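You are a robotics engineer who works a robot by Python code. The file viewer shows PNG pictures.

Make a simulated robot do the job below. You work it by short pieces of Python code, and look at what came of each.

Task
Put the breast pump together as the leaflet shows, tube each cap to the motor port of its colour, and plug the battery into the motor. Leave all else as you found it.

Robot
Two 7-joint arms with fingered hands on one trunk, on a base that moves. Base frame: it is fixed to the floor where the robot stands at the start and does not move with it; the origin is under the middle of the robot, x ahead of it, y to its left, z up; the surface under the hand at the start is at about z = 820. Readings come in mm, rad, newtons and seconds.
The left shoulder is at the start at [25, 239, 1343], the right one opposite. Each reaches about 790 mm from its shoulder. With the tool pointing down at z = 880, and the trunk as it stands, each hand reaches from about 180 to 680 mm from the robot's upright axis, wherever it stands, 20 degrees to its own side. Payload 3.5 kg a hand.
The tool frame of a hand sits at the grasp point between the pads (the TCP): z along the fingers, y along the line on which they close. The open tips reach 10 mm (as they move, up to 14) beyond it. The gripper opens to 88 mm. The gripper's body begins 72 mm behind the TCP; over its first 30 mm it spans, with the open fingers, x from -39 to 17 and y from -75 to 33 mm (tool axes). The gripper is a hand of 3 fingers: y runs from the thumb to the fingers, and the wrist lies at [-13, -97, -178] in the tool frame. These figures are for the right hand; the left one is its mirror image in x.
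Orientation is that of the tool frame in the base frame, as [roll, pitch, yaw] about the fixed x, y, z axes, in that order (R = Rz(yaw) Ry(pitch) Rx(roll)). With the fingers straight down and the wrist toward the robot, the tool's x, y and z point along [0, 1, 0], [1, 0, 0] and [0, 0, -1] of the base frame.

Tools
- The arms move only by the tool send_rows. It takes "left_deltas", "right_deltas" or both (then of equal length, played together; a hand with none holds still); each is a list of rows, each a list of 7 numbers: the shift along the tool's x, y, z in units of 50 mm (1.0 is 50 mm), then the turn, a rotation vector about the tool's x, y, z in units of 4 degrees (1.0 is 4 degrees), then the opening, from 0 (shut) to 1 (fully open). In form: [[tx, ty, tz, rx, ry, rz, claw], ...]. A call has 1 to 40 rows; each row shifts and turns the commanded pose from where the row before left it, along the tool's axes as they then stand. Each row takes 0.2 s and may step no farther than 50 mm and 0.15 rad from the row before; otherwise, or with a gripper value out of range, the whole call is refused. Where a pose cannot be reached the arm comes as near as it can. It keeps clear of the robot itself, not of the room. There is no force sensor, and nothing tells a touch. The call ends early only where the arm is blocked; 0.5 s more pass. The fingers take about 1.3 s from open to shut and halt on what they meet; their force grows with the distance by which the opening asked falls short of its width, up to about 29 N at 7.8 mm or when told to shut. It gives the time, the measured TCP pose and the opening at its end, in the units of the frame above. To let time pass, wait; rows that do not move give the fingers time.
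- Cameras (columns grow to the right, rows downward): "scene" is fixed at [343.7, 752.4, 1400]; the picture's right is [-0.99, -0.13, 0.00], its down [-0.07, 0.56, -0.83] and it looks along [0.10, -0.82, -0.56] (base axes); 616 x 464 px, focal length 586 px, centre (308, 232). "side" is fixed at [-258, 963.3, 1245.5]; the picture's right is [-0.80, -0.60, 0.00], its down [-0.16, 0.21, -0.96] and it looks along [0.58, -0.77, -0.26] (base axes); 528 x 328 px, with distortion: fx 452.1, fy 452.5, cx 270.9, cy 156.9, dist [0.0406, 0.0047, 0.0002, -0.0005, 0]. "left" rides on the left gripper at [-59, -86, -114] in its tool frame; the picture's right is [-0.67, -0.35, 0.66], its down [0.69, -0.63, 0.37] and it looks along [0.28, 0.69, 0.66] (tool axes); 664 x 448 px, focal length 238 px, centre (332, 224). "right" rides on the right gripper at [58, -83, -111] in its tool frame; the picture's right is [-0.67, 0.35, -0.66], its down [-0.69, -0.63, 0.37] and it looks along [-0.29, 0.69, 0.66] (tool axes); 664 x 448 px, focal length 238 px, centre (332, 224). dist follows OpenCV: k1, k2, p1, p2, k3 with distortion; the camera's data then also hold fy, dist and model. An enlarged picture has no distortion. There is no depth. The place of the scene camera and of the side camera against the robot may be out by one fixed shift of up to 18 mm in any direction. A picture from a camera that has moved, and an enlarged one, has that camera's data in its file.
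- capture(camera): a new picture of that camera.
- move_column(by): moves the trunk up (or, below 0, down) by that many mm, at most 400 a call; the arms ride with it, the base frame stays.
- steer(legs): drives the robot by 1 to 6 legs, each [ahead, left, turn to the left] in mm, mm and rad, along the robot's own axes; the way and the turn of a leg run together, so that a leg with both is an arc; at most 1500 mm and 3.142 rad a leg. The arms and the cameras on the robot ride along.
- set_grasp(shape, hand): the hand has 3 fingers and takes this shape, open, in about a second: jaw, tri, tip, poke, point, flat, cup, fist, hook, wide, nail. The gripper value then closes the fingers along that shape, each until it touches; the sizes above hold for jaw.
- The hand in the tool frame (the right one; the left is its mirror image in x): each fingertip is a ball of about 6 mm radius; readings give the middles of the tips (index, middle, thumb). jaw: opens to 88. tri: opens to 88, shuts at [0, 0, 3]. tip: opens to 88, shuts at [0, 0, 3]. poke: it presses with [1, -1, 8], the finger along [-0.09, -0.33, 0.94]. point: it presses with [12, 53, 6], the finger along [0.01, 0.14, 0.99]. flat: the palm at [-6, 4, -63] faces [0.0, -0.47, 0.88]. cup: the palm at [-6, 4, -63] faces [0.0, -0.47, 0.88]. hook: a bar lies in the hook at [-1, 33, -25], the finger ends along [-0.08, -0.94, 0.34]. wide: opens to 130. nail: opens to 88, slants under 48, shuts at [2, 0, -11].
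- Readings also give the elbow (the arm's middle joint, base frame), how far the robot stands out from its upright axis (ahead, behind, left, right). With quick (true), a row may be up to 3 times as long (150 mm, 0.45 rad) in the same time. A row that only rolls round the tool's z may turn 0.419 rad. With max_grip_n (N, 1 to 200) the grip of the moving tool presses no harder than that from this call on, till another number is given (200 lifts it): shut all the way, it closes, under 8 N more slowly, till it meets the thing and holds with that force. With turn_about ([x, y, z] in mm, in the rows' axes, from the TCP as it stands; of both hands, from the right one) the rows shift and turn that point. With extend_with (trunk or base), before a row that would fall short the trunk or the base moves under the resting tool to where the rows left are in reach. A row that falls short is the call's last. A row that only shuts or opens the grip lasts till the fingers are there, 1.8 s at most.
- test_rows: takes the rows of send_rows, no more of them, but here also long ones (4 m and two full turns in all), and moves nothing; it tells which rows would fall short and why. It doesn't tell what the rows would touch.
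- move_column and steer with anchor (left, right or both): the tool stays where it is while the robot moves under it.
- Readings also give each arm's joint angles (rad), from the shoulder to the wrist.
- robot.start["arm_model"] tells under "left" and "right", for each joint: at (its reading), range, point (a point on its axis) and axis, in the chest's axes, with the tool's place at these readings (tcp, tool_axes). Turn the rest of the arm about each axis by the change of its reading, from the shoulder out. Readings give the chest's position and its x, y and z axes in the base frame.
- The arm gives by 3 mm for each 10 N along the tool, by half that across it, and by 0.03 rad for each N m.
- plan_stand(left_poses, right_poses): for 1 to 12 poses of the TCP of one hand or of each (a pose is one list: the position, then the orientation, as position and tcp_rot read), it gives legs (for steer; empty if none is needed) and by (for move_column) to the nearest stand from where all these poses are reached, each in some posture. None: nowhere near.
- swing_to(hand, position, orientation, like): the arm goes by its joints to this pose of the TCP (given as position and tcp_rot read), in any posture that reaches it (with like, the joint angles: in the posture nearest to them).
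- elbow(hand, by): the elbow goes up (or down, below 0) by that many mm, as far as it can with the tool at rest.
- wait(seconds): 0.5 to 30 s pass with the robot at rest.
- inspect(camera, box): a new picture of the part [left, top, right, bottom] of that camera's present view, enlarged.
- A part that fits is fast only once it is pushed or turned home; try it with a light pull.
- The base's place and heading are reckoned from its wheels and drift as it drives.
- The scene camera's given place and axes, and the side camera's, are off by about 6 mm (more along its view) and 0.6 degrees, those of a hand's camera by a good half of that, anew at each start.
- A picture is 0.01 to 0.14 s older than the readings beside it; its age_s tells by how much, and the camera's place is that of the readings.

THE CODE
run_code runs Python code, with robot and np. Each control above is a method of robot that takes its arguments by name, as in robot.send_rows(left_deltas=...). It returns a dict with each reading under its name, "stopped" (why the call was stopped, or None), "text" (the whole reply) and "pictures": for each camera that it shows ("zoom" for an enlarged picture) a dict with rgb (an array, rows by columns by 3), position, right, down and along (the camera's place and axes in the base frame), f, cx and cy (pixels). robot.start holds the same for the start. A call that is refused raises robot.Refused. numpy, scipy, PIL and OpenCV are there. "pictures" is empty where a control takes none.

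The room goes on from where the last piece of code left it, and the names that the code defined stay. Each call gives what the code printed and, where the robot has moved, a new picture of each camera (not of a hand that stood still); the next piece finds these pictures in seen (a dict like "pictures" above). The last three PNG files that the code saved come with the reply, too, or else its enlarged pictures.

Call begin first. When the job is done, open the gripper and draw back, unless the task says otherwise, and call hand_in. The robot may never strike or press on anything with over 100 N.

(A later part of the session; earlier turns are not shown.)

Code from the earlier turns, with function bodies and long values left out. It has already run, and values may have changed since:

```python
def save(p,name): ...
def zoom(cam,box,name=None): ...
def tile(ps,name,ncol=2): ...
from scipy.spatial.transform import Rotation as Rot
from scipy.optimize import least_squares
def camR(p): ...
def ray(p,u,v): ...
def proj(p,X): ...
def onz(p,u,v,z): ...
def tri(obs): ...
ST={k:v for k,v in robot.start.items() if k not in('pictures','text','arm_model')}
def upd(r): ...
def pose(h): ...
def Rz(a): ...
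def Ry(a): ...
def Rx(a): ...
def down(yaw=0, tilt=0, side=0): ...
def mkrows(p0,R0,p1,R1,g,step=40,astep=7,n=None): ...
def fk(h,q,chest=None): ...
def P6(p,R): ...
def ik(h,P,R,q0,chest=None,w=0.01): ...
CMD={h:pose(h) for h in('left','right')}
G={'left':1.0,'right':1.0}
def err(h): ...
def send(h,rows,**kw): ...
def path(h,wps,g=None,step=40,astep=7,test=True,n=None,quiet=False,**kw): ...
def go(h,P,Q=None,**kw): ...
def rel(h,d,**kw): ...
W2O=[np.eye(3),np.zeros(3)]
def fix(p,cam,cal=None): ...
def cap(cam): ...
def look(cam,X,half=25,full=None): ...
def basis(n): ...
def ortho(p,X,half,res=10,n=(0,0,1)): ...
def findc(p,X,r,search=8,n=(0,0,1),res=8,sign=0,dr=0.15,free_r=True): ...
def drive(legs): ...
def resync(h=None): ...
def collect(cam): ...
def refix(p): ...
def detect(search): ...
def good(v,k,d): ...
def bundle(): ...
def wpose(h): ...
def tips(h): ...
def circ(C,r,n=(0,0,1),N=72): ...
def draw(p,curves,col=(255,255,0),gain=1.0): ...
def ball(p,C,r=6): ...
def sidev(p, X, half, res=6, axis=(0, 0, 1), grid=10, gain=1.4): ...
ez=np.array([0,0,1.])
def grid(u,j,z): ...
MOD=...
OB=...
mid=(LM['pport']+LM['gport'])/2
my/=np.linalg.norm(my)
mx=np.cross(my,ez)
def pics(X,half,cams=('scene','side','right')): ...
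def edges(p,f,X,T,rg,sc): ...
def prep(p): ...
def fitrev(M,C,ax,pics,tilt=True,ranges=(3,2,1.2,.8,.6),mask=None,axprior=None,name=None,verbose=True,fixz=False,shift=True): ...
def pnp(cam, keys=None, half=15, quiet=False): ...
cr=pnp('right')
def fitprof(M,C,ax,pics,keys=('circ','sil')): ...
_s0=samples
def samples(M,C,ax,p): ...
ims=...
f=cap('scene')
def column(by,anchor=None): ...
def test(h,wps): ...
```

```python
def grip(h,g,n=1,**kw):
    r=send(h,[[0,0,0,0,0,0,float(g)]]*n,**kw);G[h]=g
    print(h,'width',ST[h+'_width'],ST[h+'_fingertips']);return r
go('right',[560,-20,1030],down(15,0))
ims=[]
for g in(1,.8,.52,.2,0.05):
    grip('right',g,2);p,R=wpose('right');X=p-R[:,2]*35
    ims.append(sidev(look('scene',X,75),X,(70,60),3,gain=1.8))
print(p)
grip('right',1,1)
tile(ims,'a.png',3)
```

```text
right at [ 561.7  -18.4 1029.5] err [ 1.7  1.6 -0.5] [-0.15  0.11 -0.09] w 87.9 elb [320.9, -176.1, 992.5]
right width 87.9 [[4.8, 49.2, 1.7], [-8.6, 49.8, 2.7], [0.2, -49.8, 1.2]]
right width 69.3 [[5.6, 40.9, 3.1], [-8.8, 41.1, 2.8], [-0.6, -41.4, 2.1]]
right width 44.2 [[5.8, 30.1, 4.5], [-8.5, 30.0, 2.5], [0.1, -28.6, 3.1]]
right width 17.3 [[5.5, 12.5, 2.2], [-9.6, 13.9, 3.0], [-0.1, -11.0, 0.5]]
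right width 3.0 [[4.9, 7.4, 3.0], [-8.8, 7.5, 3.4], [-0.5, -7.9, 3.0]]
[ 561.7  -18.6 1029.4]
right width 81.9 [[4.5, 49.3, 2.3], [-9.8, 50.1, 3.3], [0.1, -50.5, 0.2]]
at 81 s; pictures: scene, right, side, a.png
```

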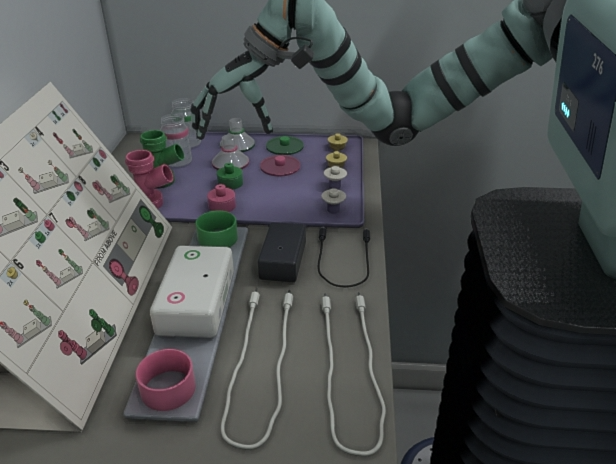

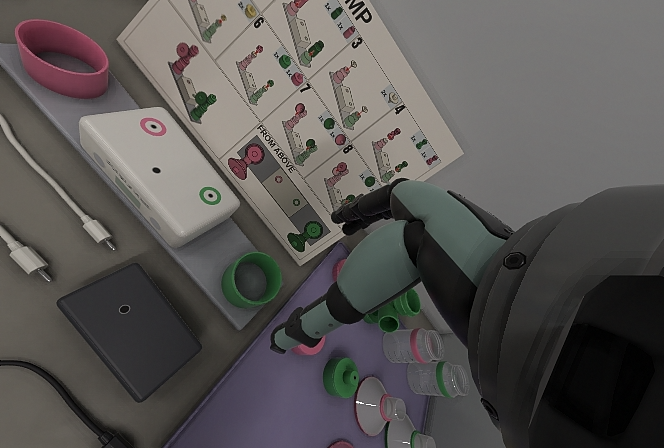

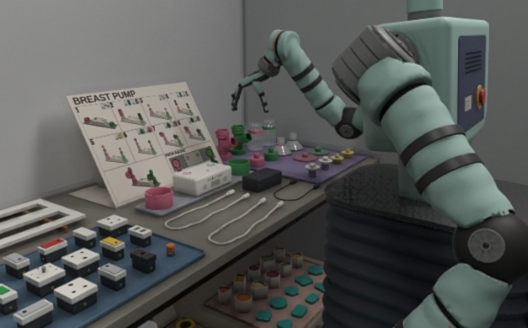

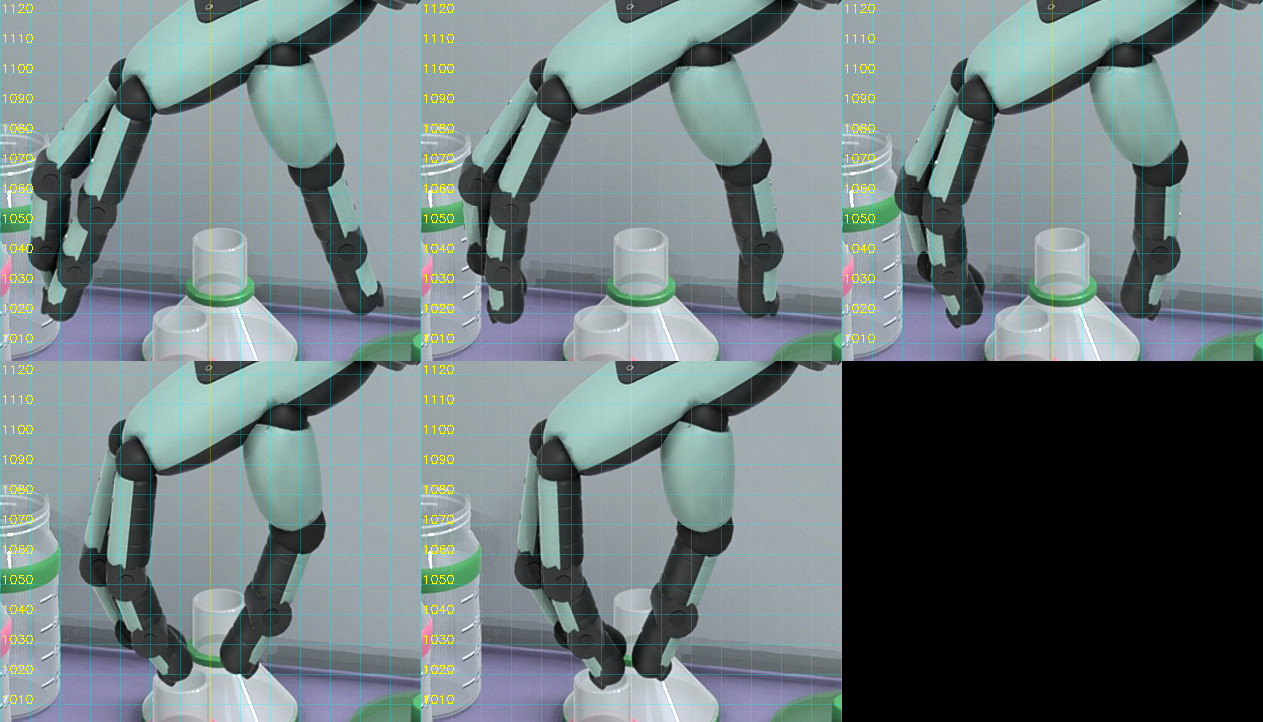

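```python
column(-60,'right')
r=upd(robot.elbow(hand='right',by=60));print(ST['right_elbow'],ST['right_joint angles'])
for k in('pbot','gbot'):
    for t in(0,5,10,15):
        print(k,t,test('right',[([700,-200,1020],down(-5,t)),(OB[k]+[0,0,50],down(-10,t)),(OB[k]-[0,0,32],down(-10,t))])[:90])
for t in(0,5,10): print('pcup',t,test('right',[([560,100,1000],down(20,t)),(OB['pcup']+[0,0,100],down(35,t)),(OB['pcup']+[0,0,25],down(35,t))])[:90])
```

```text
chest [45.3, 72.6, 1124.6] [ 0.98  0.04 -0.17] None [561.7, -18.9, 1029.7] [371.5, -190.7, 973.7] [84.3, 521.5, 531.6] [-201.0, 253.0]
[385.2, -269.7, 1035.7] [1.203, 0.679, -0.461, 1.946, 1.682, -2.328, 1.639]
pbot 0 every row is in reach
pbot 5 every row is in reach
pbot 10 every row is in reach
pbot 15 every row is in reach
gbot 0 right hand would fall short: row 12 (row 12: the arm is stretched; short by 30.0 mm and 0.
gbot 5 every row is in reach
gbot 10 every row is in reach
gbot 15 every row is in reach
pcup 0 every row is in reach
pcup 5 every row is in reach
pcup 10 every row is in reach
at 87 s; pictures: scene, left, side
```

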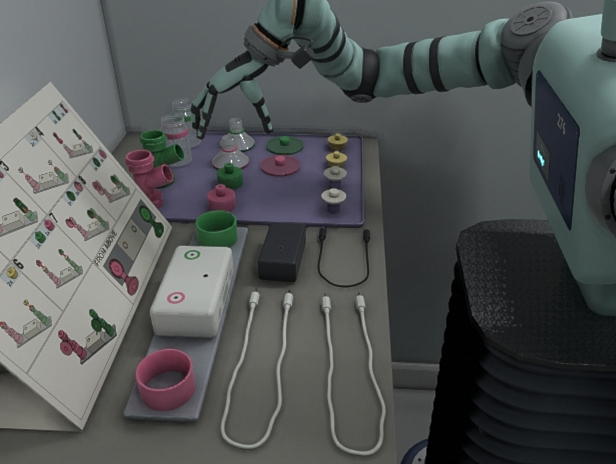

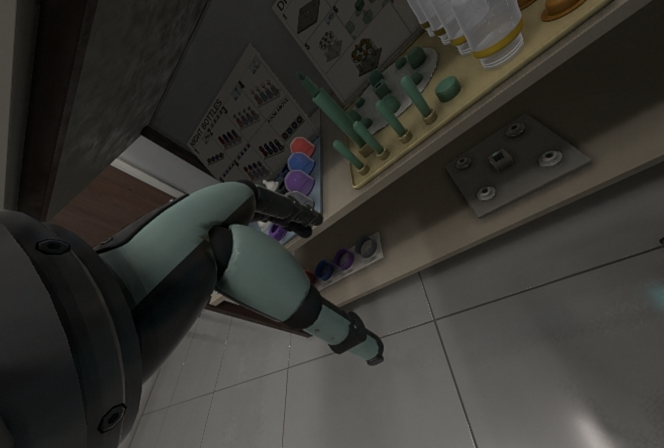

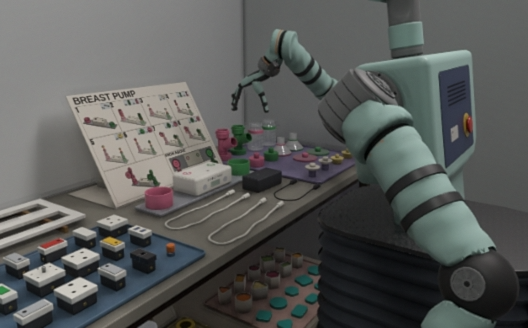

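```python
def toO(P,Q=None): 
    return W2O[0].T@(np.array(P,float)-W2O[1]),(None if Q is None else W2O[0].T@Q)
BIAS={h:[np.zeros(3),np.eye(3)] for h in CMD}
def wgo(h,P,Q=None,**kw):
    P,Q=toO(P,Q);return go(h,P-BIAS[h][0],None if Q is None else BIAS[h][1].T@Q,**kw)
def wpath(h,wps,**kw):
    o=[]
    for P,Q in wps:
        P,Q=toO(P,Q);o.append((P-BIAS[h][0],None if Q is None else BIAS[h][1].T@Q))
    return path(h,o,**kw)
def learn(h,k=1.0):
    e,a=err(h);BIAS[h][0]=BIAS[h][0]+k*(e-BIAS[h][0])
    r0=Rot.from_matrix(BIAS[h][1]).as_rotvec();BIAS[h][1]=Rot.from_rotvec(r0+k*(np.radians(a)-r0)).as_matrix()
def rest(t=.5): upd(robot.wait(seconds=t))
def arrive(h,P,Q,**kw):
    wgo(h,P,Q,quiet=True,**kw);rest();learn(h);wgo(h,P,Q,quiet=True);rest();learn(h,.5)
    p,R=wpose(h);print(h,'arrived',p,'off',p-P,np.degrees(Rot.from_matrix(R@Q.T).as_rotvec()),'elb',ST[h+'_elbow'])
def show(X,half=60,cams=('scene','side','right'),name='a.png',curves=(),gain=1.4):
    ps=[p for p in pics(X,half,cams) if p is not None];tile([draw(p,curves,gain=gain) for p in ps],name,len(ps) if len(ps)<4 else 2);return ps
h='right'
Q=down(-8,5);Pg=OB['pbot']*[1,1,0]+[0,0,890]+Q[:,0]*1.5
wgo(h,[680,-220,1020],Q,g=.92)
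arrive(h,Pg+[0,0,55],Q)
show(Pg+[0,0,20],70)
```

```text
right at [ 679.5 -219.9 1018.1] err [-0.5  0.1 -1.9] [-0.22  0.07  0.05] w 79.5 elb [353.7, -324.2, 1025.4]
right arrived [ 761.7 -289.4  946.1] off [-0.6   0.56  1.1 ] [ 0.18  0.07 -0.18] elb [370.5, -296.7, 1039.2]
at 94 s; pictures: scene, right, side, a.png
```

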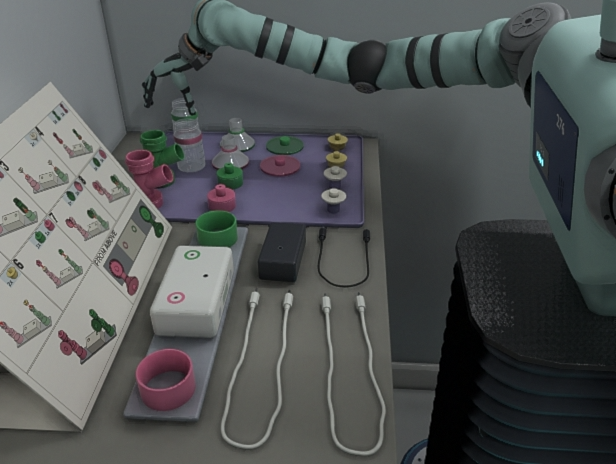

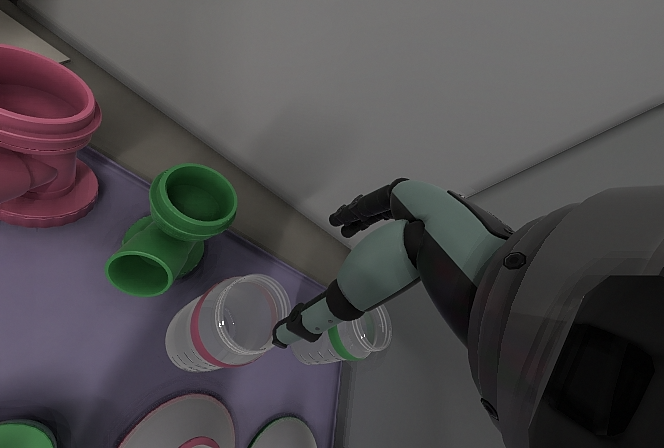

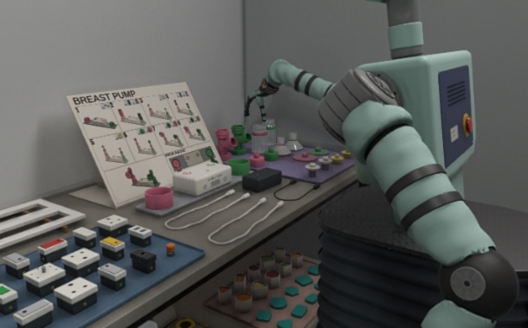

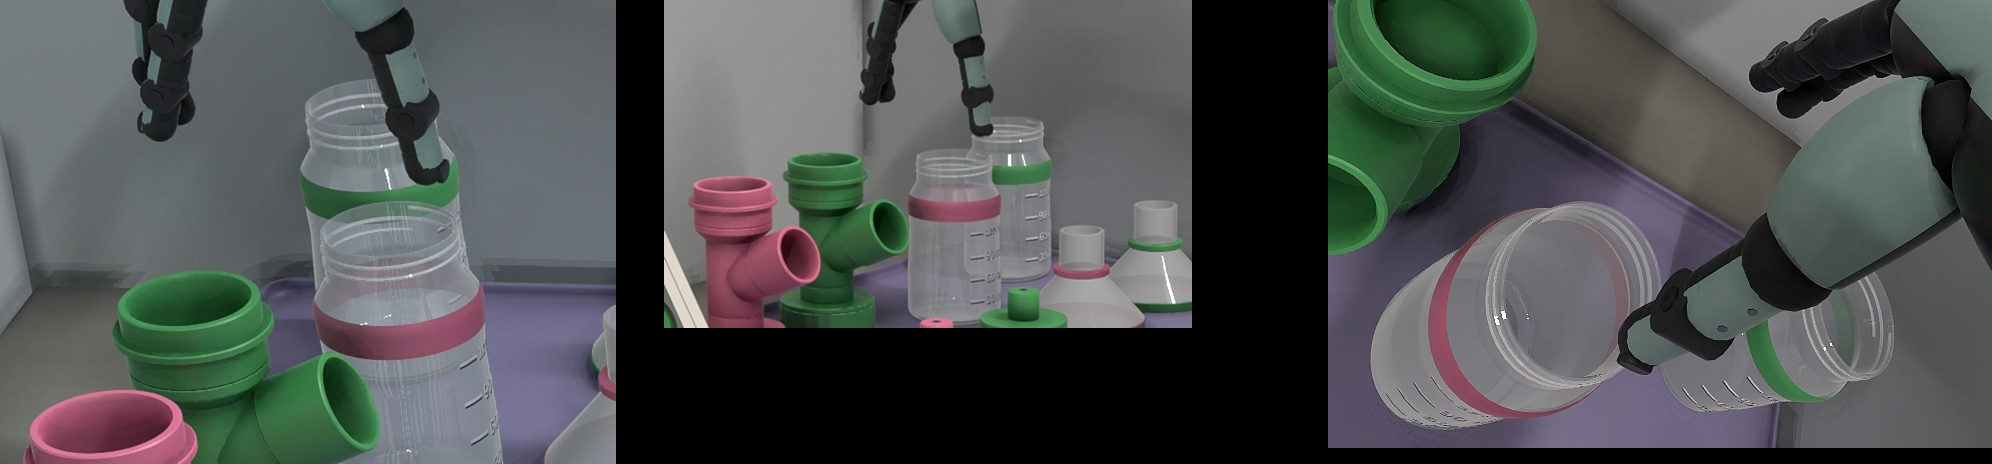

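```python
print(BIAS[h],CMD[h][0],ST['right_joint angles'],ST['chest position'])
f=cap('scene');X=onz(f,188,120,921.4);print(X)
p=look('scene',X-[0,0,50],70);p2=look('side',X-[0,0,50],70)
tile([sidev(p,X-[0,0,50],(50,65),5),sidev(p2,X-[0,0,50],(50,65),5)],'b.png')
rest(1)
p=look('scene',X-[0,0,50],70);p2=look('side',X-[0,0,50],70)
C,ax,vis=fitrev(MOD['bot'],X,ez,[p,p2],ranges=(5,3,2,1,.6));tile(vis,'a.png')
```

```text
[array([-2.3 , -1.17, -2.45]), array([[ 1., -0., -0.],
       [ 0.,  1.,  0.],
       [ 0., -0.,  1.]])] [ 764.3  -288.51  948.  ] [1.162, 0.766, -0.244, 0.956, 1.028, -1.426, 0.67] [46.7, 71.8, 1121.7]
[ 727.97 -285.7   921.4 ]
 C [ 735.25 -297.41  916.6 ] tilt [-1.61 -0.94] | inl [('scene', 138, 63), ('side', 85, 33)] sh []
at 95 s; pictures: scene, side, b.png, a.png
```

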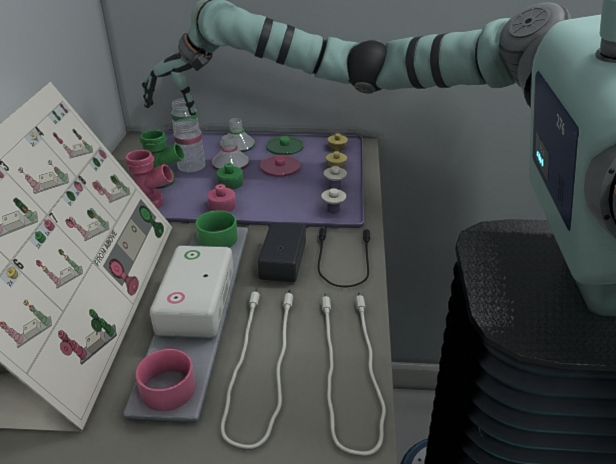

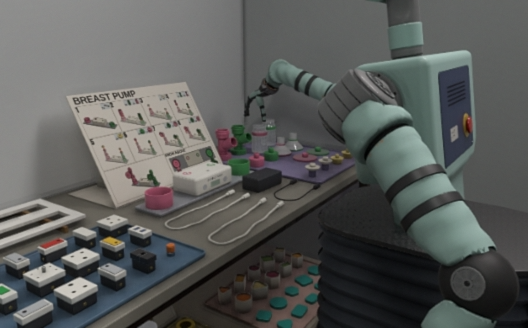

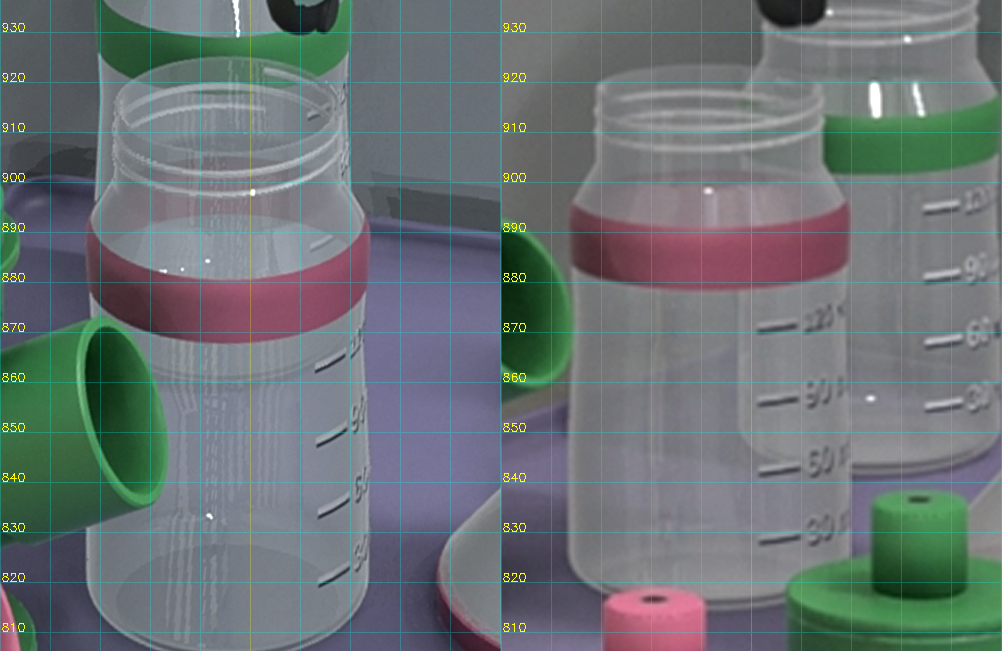

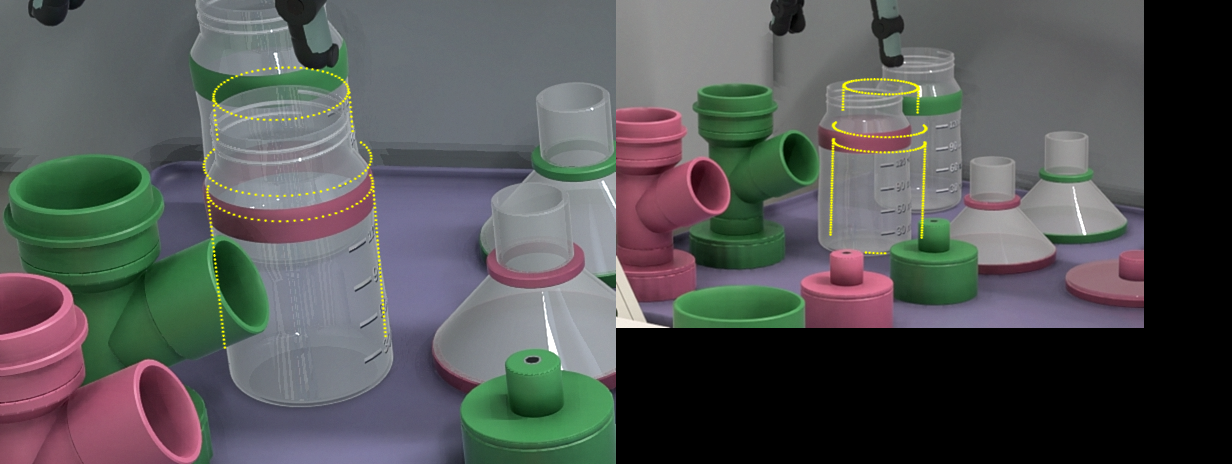

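```python
ps=pics([727,-272,875],65)
C,ax,vis=fitrev(MOD['bot'],[727,-272,921.4],ez,ps,tilt=False,fixz=True,ranges=(5,3,2,1,.6));tile(vis,'a.png',3);OB['pbot']=C
for k in('gbot','gconn','pconn','pshield','gshield'):
    M=MOD[k[1:]];C,ax,vis=fitrev(M,OB[k],ez,pics(OB[k]+[0,0,M['prof'][0][0]/2],55,('scene','side')),tilt=False,fixz=True,ranges=(1.5,1,.6),name=k);print(C-OB[k])
```

```text
C [ 727.73 -271.76  921.4 ] tilt [0. 0.] | inl [('scene', 204, 132), ('side', 218, 138), ('right', 215, 154)] sh [-1.4  -0.41 -0.09]
gbot C [ 767.46 -376.65  921.4 ] tilt [0. 0.] | inl [('scene', 157, 90), ('side', 171, 107)] sh []
[ 0.21 -0.36  0.  ]
gconn C [ 771.67 -205.35  924.4 ] tilt [0. 0.] | inl [('scene', 162, 136), ('side', 161, 82)] sh []
[-0.24  0.34 -0.  ]
pconn C [ 765.83 -119.21  925.  ] tilt [0. 0.] | inl [('scene', 146, 125), ('side', 106, 35)] sh []
[-0.92  1.63 -0.  ]
pshield C [ 652.36 -298.14  881.8 ] tilt [0. 0.] | inl [('scene', 158, 132), ('side', 156, 82)] sh []
[ 0.07 -0.02  0.  ]
gshield C [ 657.51 -383.03  881.8 ] tilt [0. 0.] | inl [('scene', 173, 144), ('side', 144, 100)] sh []
[ 0.05 -0.07  0.  ]
at 95 s; pictures: a.png
```

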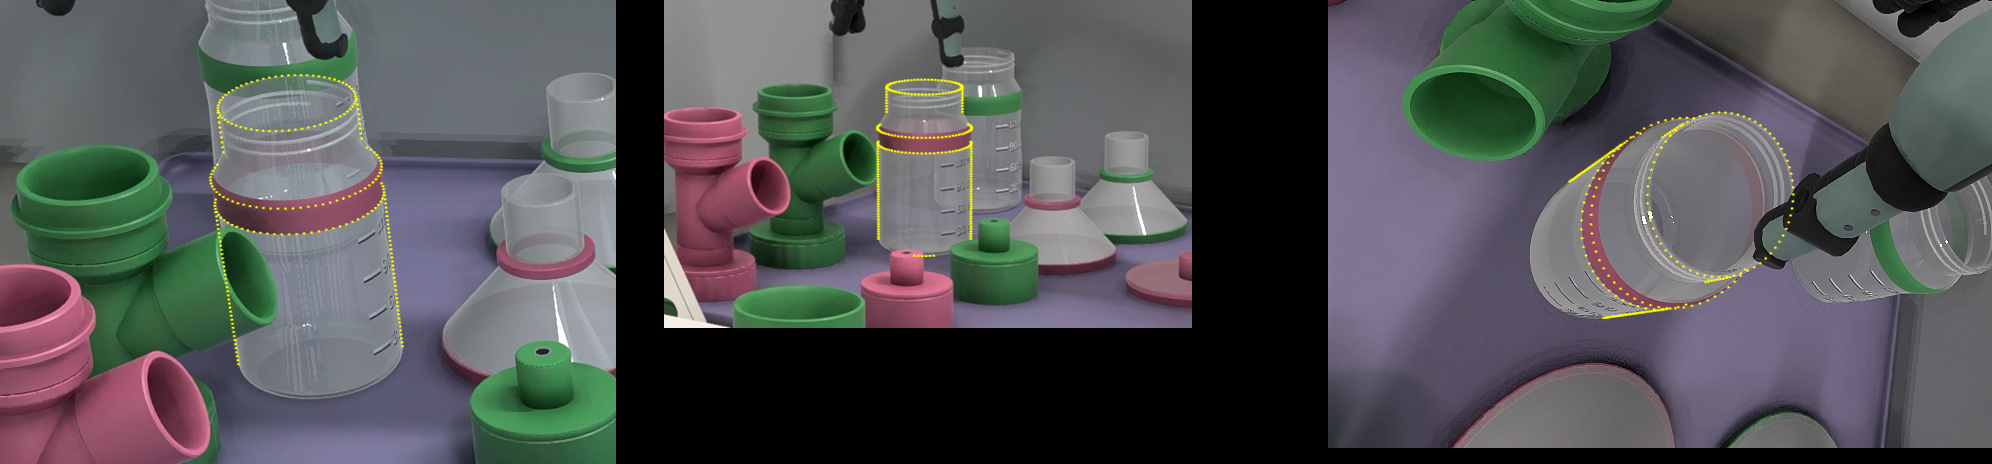

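```python
_path=path
def path(h,wps,g=None,step=20,astep=4,**kw): return _path(h,wps,g=g,step=step,astep=astep,**kw)
Q=down(-5,3);Pg=OB['pbot']*[1,1,0]+[0,0,890]+Q[:,0]*1.5
rel(h,[0,0,20],step=8)
arrive(h,Pg+[0,0,70],Q,step=10)
wgo(h,Pg+[0,0,25],Q,step=8)
arrive(h,Pg,Q,step=6)
show(Pg,60);
```

```text
right at [ 762.3 -290.1  966.2] err [-2.   -1.59 -1.8 ] [ 0.    0.02 -0.08] w 79.5 elb [372.2, -296.6, 1046.4]
right arrived [ 729.3 -269.7  961.3] off [1.44 0.57 1.3 ] [ 0.01  0.16 -0.03] elb [358.3, -313.1, 1030.4]
right at [ 727.4 -268.2  914.1] err [-1.4   1.05 -1.5 ] [-0.11  0.38  0.05] w 79.5 elb [348.0, -314.0, 1005.3]
right arrived [ 727.  -270.8  889.4] off [-0.86 -0.53 -0.6 ] [ 0.01  0.1  -0.14] elb [343.3, -313.8, 997.0]
at 103 s; pictures: scene, right, side, a.png
```

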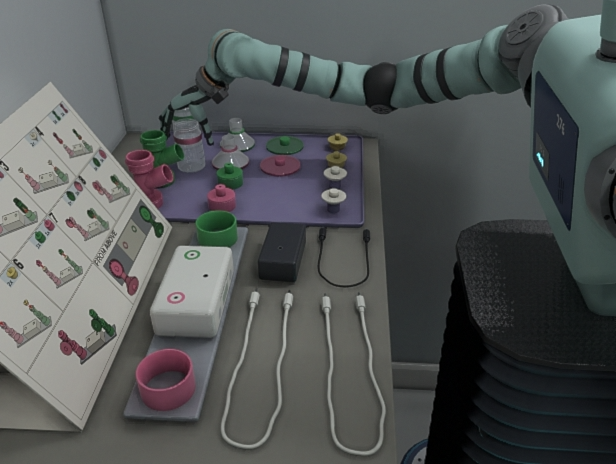

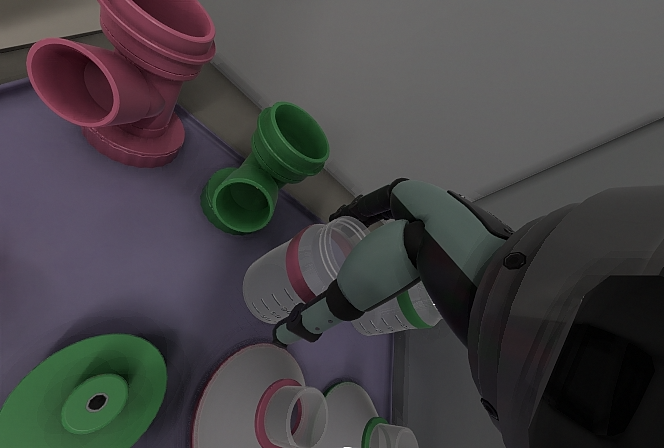

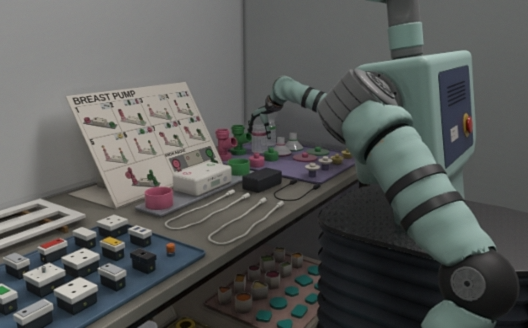

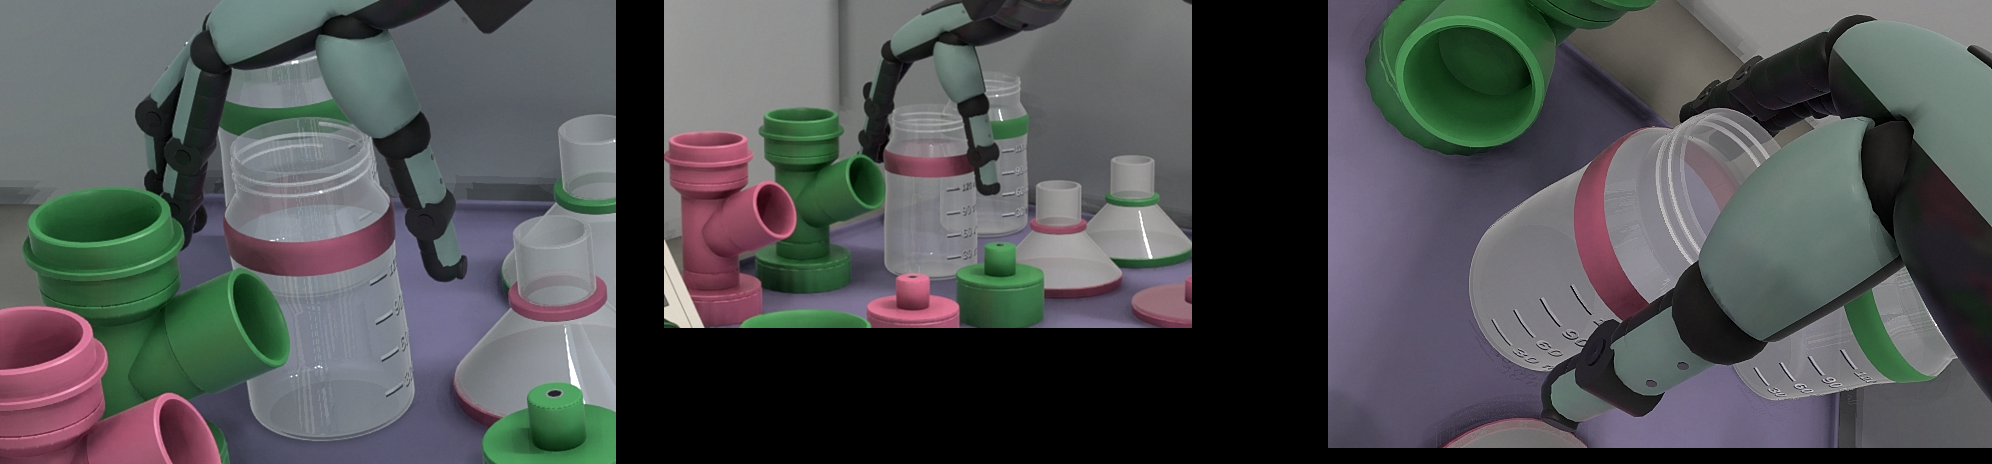

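```python
def close(h,w,F=12,gend=0.0):
    g0=G[h];g1=min(g0,(w+5)/87.5)
    if g0-g1>.04: send(h,[[0,0,0,0,0,0,float(g)] for g in np.linspace(g0,g1,4)[1:]],max_grip_n=F)
    g2=max(0,(w-6)/87.5)
    send(h,[[0,0,0,0,0,0,float(g)] for g in np.linspace(g1,g2,4)[1:]]+[[0,0,0,0,0,0,gend]]*2,max_grip_n=F);G[h]=gend
    print(h,'closed',ST[h+'_width'],ST[h+'_fingertips'])
HELD={}
def hold(h,C,ax):
    p,R=wpose(h);HELD[h]=(R.T@(C-p),R.T@ax);print('held',*HELD[h])
def held(h):
    p,R=wpose(h);return p+R@HELD[h][0],R@HELD[h][1]
def meas(h,m,cams=('scene','side','right'),half=None,name='a.png',ranges=(3,2,1.2,.8,.6),**kw):
    M=MOD[m];C,ax=held(h);L=M['prof'][0][0]+M['prof'][-1][0];half=half or max(abs(M['prof'][0][0]-M['prof'][-1][0])/2+12,max(r for _,r in M['prof'])+8)
    ps=pics(C+ax*L/2,half,cams);C,ax,vis=fitrev(M,C,ax,ps,ranges=ranges,name=m,**kw);tile(vis,name,len(vis) if len(vis)<4 else 2);hold(h,C,ax);return C,ax
close(h,56,12);hold(h,OB['pbot'],ez)
rel(h,[0,0,20],step=5);rel(h,[0,0,100],step=12);rest()
meas(h,'bot');print(ST['right_width'])
```

```text
right closed 49.2 [[5.7, 30.9, 3.8], [-8.9, 30.8, 3.1], [-0.4, -29.4, 3.1]]
held [ -0.89   2.46 -31.82] [-0.    0.05 -1.  ]
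right at [ 728.4 -271.6  909.1] err [-1.46 -0.88 -2.1 ] [-0.1   0.54 -0.15] w 49.2 elb [347.7, -314.2, 1003.9]
right at [ 729.8 -271.4 1010.2] err [-0.06 -0.68 -1.  ] [-0.04  0.54 -0.26] w 49.2 elb [368.2, -308.6, 1053.0]
bot C [ 730.55 -272.09 1041.73] tilt [-0.09  1.36] | inl [('scene', 199, 140), ('side', 183, 105), ('right', 142, 90)] sh [-0.36  0.03  0.22]
held [ -0.65   2.4  -31.45] [ 0.02  0.05 -1.  ]
49.2
at 110 s; pictures: scene, right, side, a.png
```

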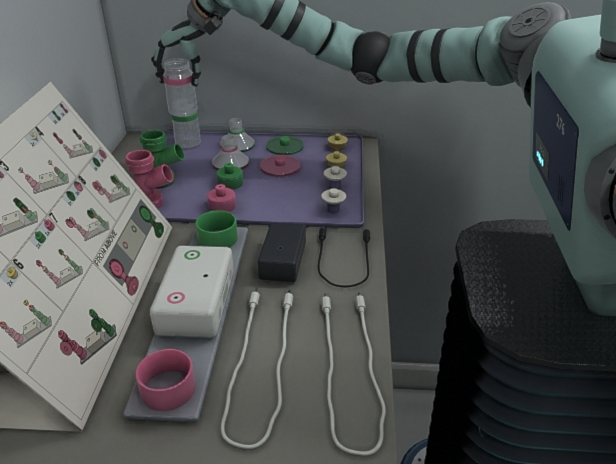

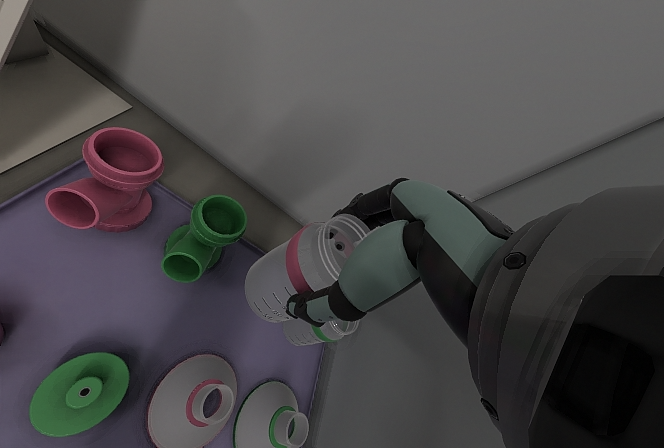

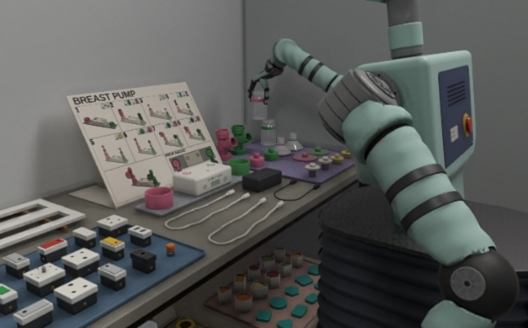

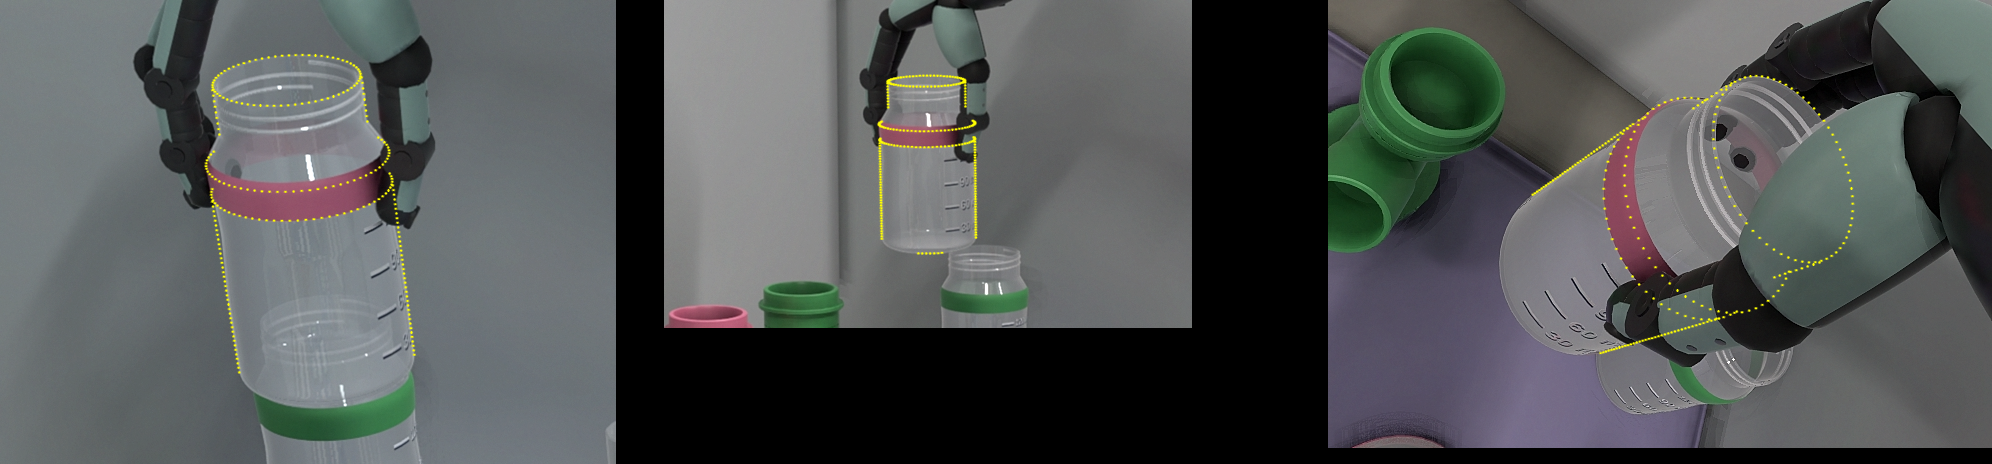

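```python
MOD['bot']['prof']=[(-97.5,24.5),(-94,27.5),(-25,27.5),(-16,21.9),(-.5,21.9)]
def rotto(a,b):
    v=np.cross(a,b);s=np.linalg.norm(v)
    return np.eye(3) if s<1e-9 else Rot.from_rotvec(v/s*np.arctan2(s,a@b)).as_matrix()
def ppose(h,C,ax,Q):
    Q=rotto(Q@HELD[h][1],np.array(ax,float))@Q;return np.array(C,float)-Q@HELD[h][0],Q
wpath(h,[([620,-150,1030],down(10,3)),([570,100,1030],down(25,3))])
Qp=down(35,3)
P,Q=ppose(h,OB['pcup']+[0,0,98+35],ez,Qp)
wgo(h,P+[0,0,40],Q)
arrive(h,P,Q,step=8)
meas(h,'bot');print(ST['right_joint angles'])
```

```text
right at [ 573.3   98.2 1031.2] err [ 0.87 -1.61 -0.3 ] [-0.    0.13 -0.26] w 47.3 elb [406.3, -181.4, 1038.5]
right at [ 584.3  303.7 1008. ] err [ 0.3  -0.23 -1.49] [ 0.04 -0.02 -0.41] w 47.2 elb [384.0, -21.0, 1103.1]
right arrived [581.8 303.9 968.4] off [ 0.23 -0.21  0.41] [-0.05  0.21  0.37] elb [384.0, -28.1, 1082.9]
bot C [584.76 302.71 999.58] tilt [ 1.63 -2.03] | inl [('scene', 249, 156), ('side', 235, 134), ('right', 169, 135)] sh [-0.24 -0.41 -0.39]
held [ -1.93   3.09 -31.13] [-0.02  0.05 -1.  ]
[1.618, -0.023, -0.843, 0.963, 1.157, -1.473, 1.056]
at 122 s; pictures: scene, right, side, a.png
```

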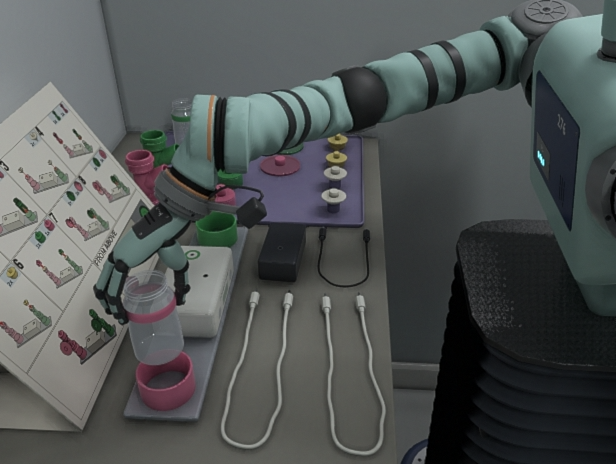

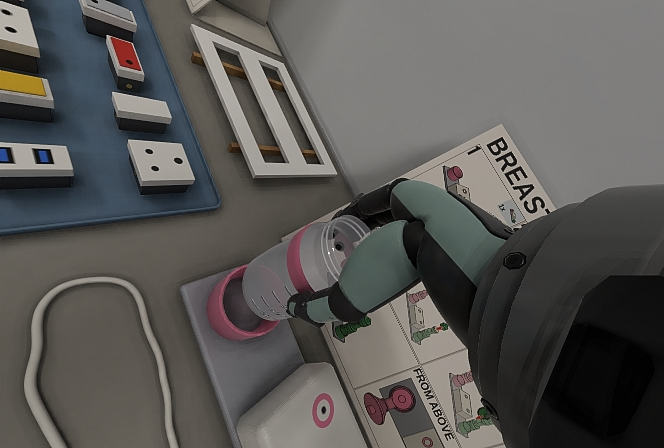

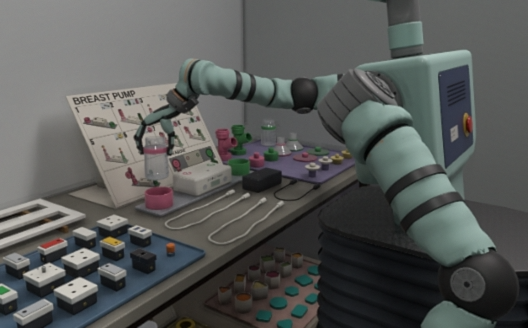

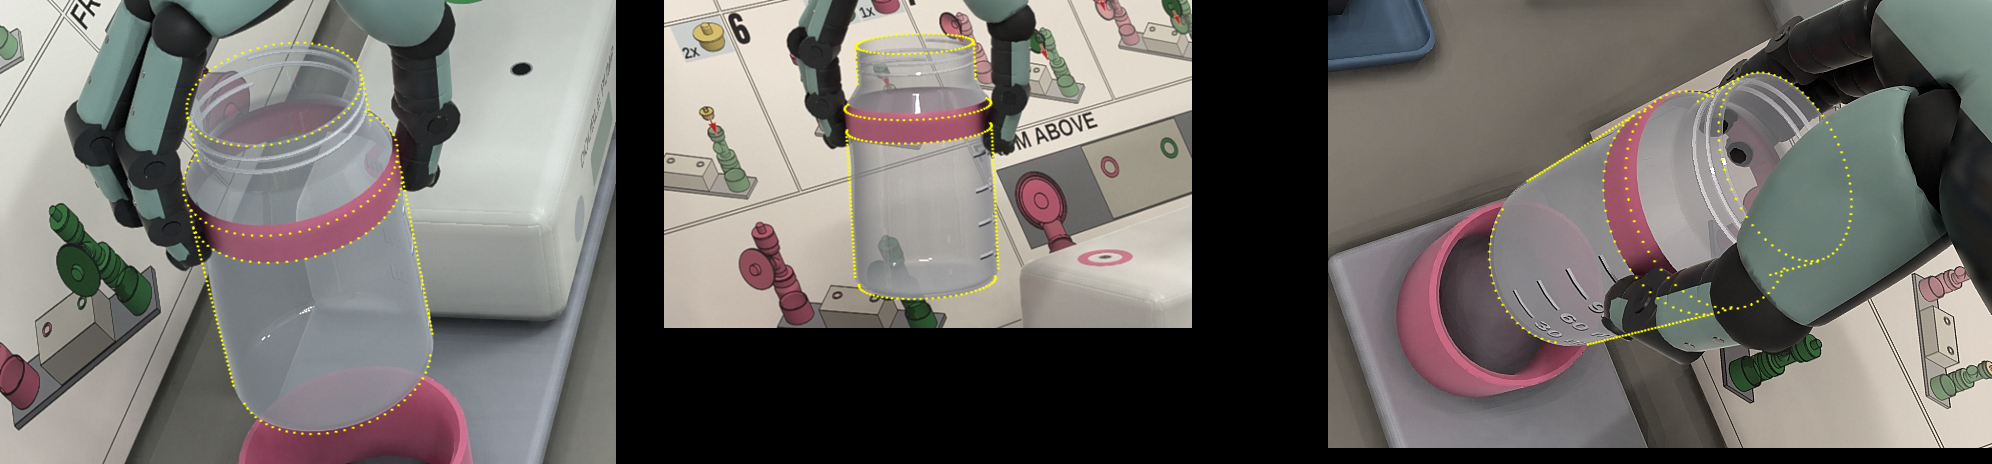

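```python
def servo(h,C,ax,Cd,axd=ez,step=4,astep=2,**kw):
    # move so that the measured part pose (C,ax) goes to (Cd,axd); all in world
    D=rotto(np.array(ax,float),np.array(axd,float));p,R=wpose(h)
    dp=(np.array(Cd,float)+D@(p-C))-p
    P,Q=CMD[h];O=W2O[0]
    r=go(h,P+O.T@dp,O.T@D@O@Q,step=step,astep=astep,quiet=True,**kw);rest();return r
T=OB['pcup']*[1,1,0]
C,ax=held(h)
servo(h,C,ax,T+[0,0,866.5+98+8]);C,ax=meas(h,'bot')
servo(h,C,ax,T+[0,0,866.5+98+3]);C,ax=meas(h,'bot')
if np.linalg.norm((C-ax*98-T)[:2])<1.2:
    servo(h,C,ax,T+[0,0,835+98]);C,ax=meas(h,'bot',mask=lambda p,X:X[:,2]>880)
```

```text
bot C [583.57 303.54 973.1 ] tilt [ 0.09 -0.1 ] | inl [('scene', 250, 168), ('side', 236, 133), ('right', 165, 123)] sh [ 0.75 -0.42  0.62]
held [ -2.73   2.14 -31.4 ] [-0.02  0.04 -1.  ]
bot C [582.55 303.67 967.15] tilt [0.07 0.3 ] | inl [('scene', 246, 166), ('side', 232, 118), ('right', 166, 134)] sh [-0.84 -1.1  -0.11]
held [ -1.84   2.7  -31.83] [-0.02  0.04 -1.  ]
bot C [582.63 303.97 932.01] tilt [-0.25 -0.11] | inl [('scene', 173, 115), ('side', 164, 95), ('right', 101, 79)] sh [-0.28 -0.09 -0.21]
held [ -1.86   3.12 -32.27] [-0.02  0.04 -1.  ]
at 128 s; pictures: scene, right, side, a.png
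```

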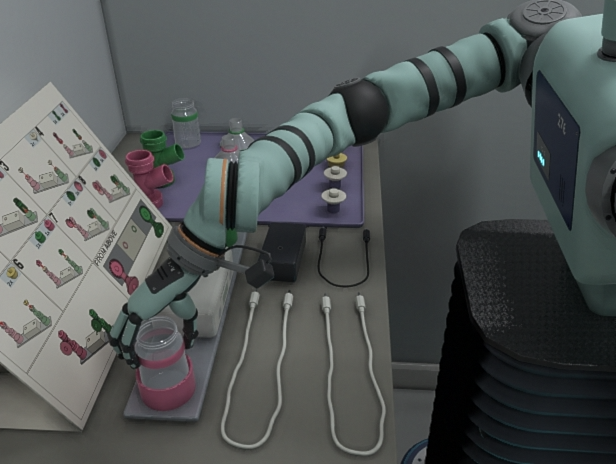

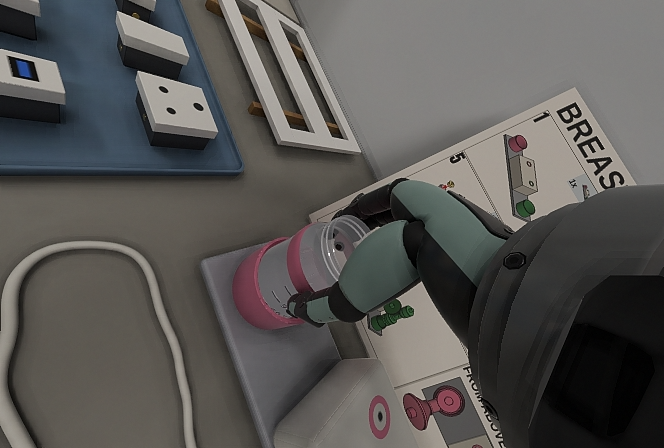

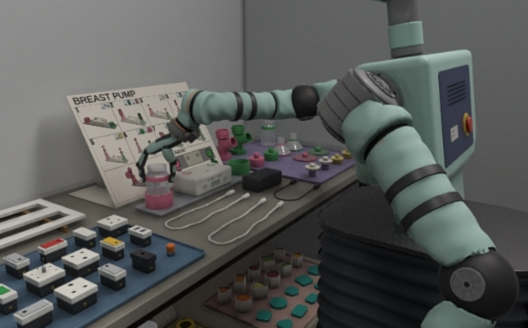

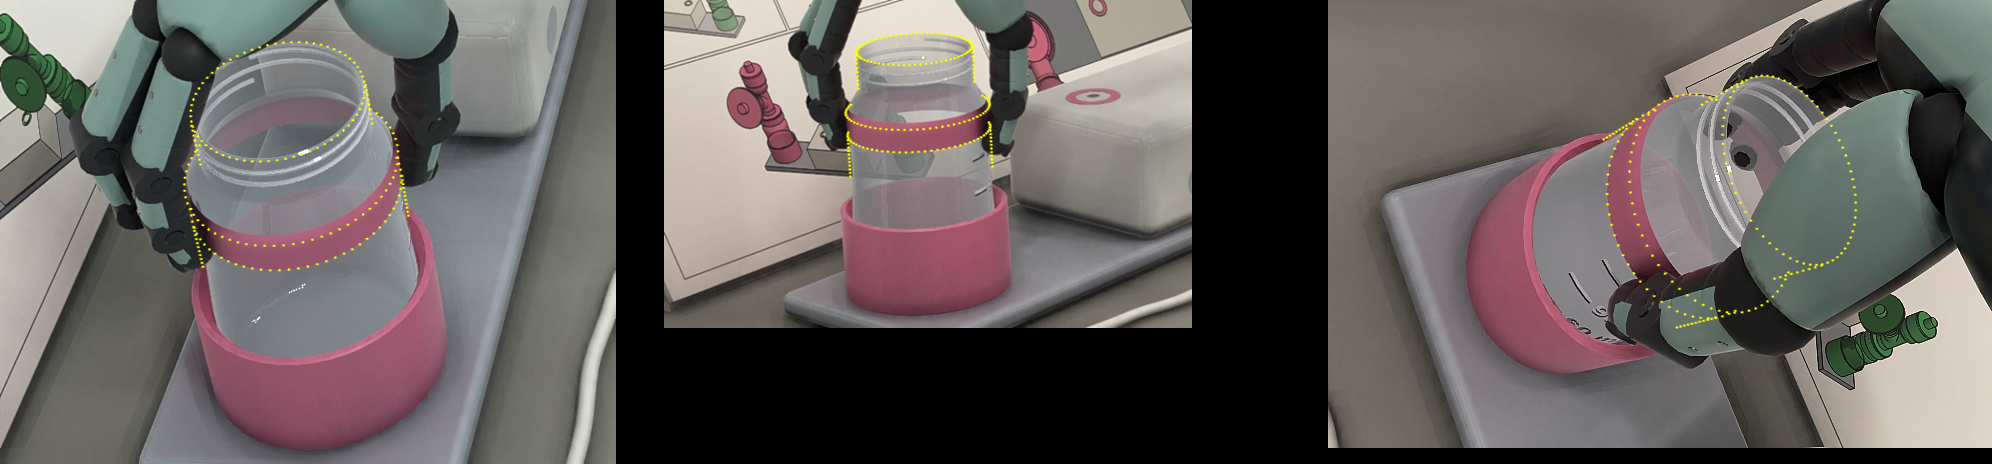

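```python
def push(h,m,d,steps,mask=None,cams=('scene','side','right'),**kw):
    d=np.array(d,float)
    for s in steps:
        rel(h,W2O[0].T@d*s,step=1.5,quiet=True);rest()
        C,ax=meas(h,m,mask=mask,cams=cams,verbose=False,**kw)
        print('  step',s,'C',C,'ax',np.degrees(np.arcsin(np.clip(ax,-1,1))),'lag %.1f'%(-(err(h)[0]-BIAS[h][0])@d),'w',ST[h+'_width'])
    return C,ax
def hold(h,C,ax):
    p,R=wpose(h);HELD[h]=(R.T@(C-p),R.T@ax)
C,ax=push(h,'bot',-ez,[2,2,2,2,2],mask=lambda p,X:X[:,2]>875)
```

```text
step 2 C [582.8  304.18 930.79] ax [ 0.47 -0.05 89.53] lag -0.6 w 47.7
  step 2 C [582.64 303.79 929.05] ax [ 0.68  0.17 89.3 ] lag -0.4 w 47.3
  step 2 C [582.47 304.22 929.06] ax [ 0.08  0.4  89.59] lag 0.6 w 47.5
  step 2 C [582.51 304.27 929.09] ax [ 0.58  0.43 89.28] lag 2.1 w 47.7
  step 2 C [582.2  304.42 929.14] ax [ 0.25  0.31 89.6 ] lag 3.8 w 48.0
at 134 s; pictures: scene, right, side, a.png
```

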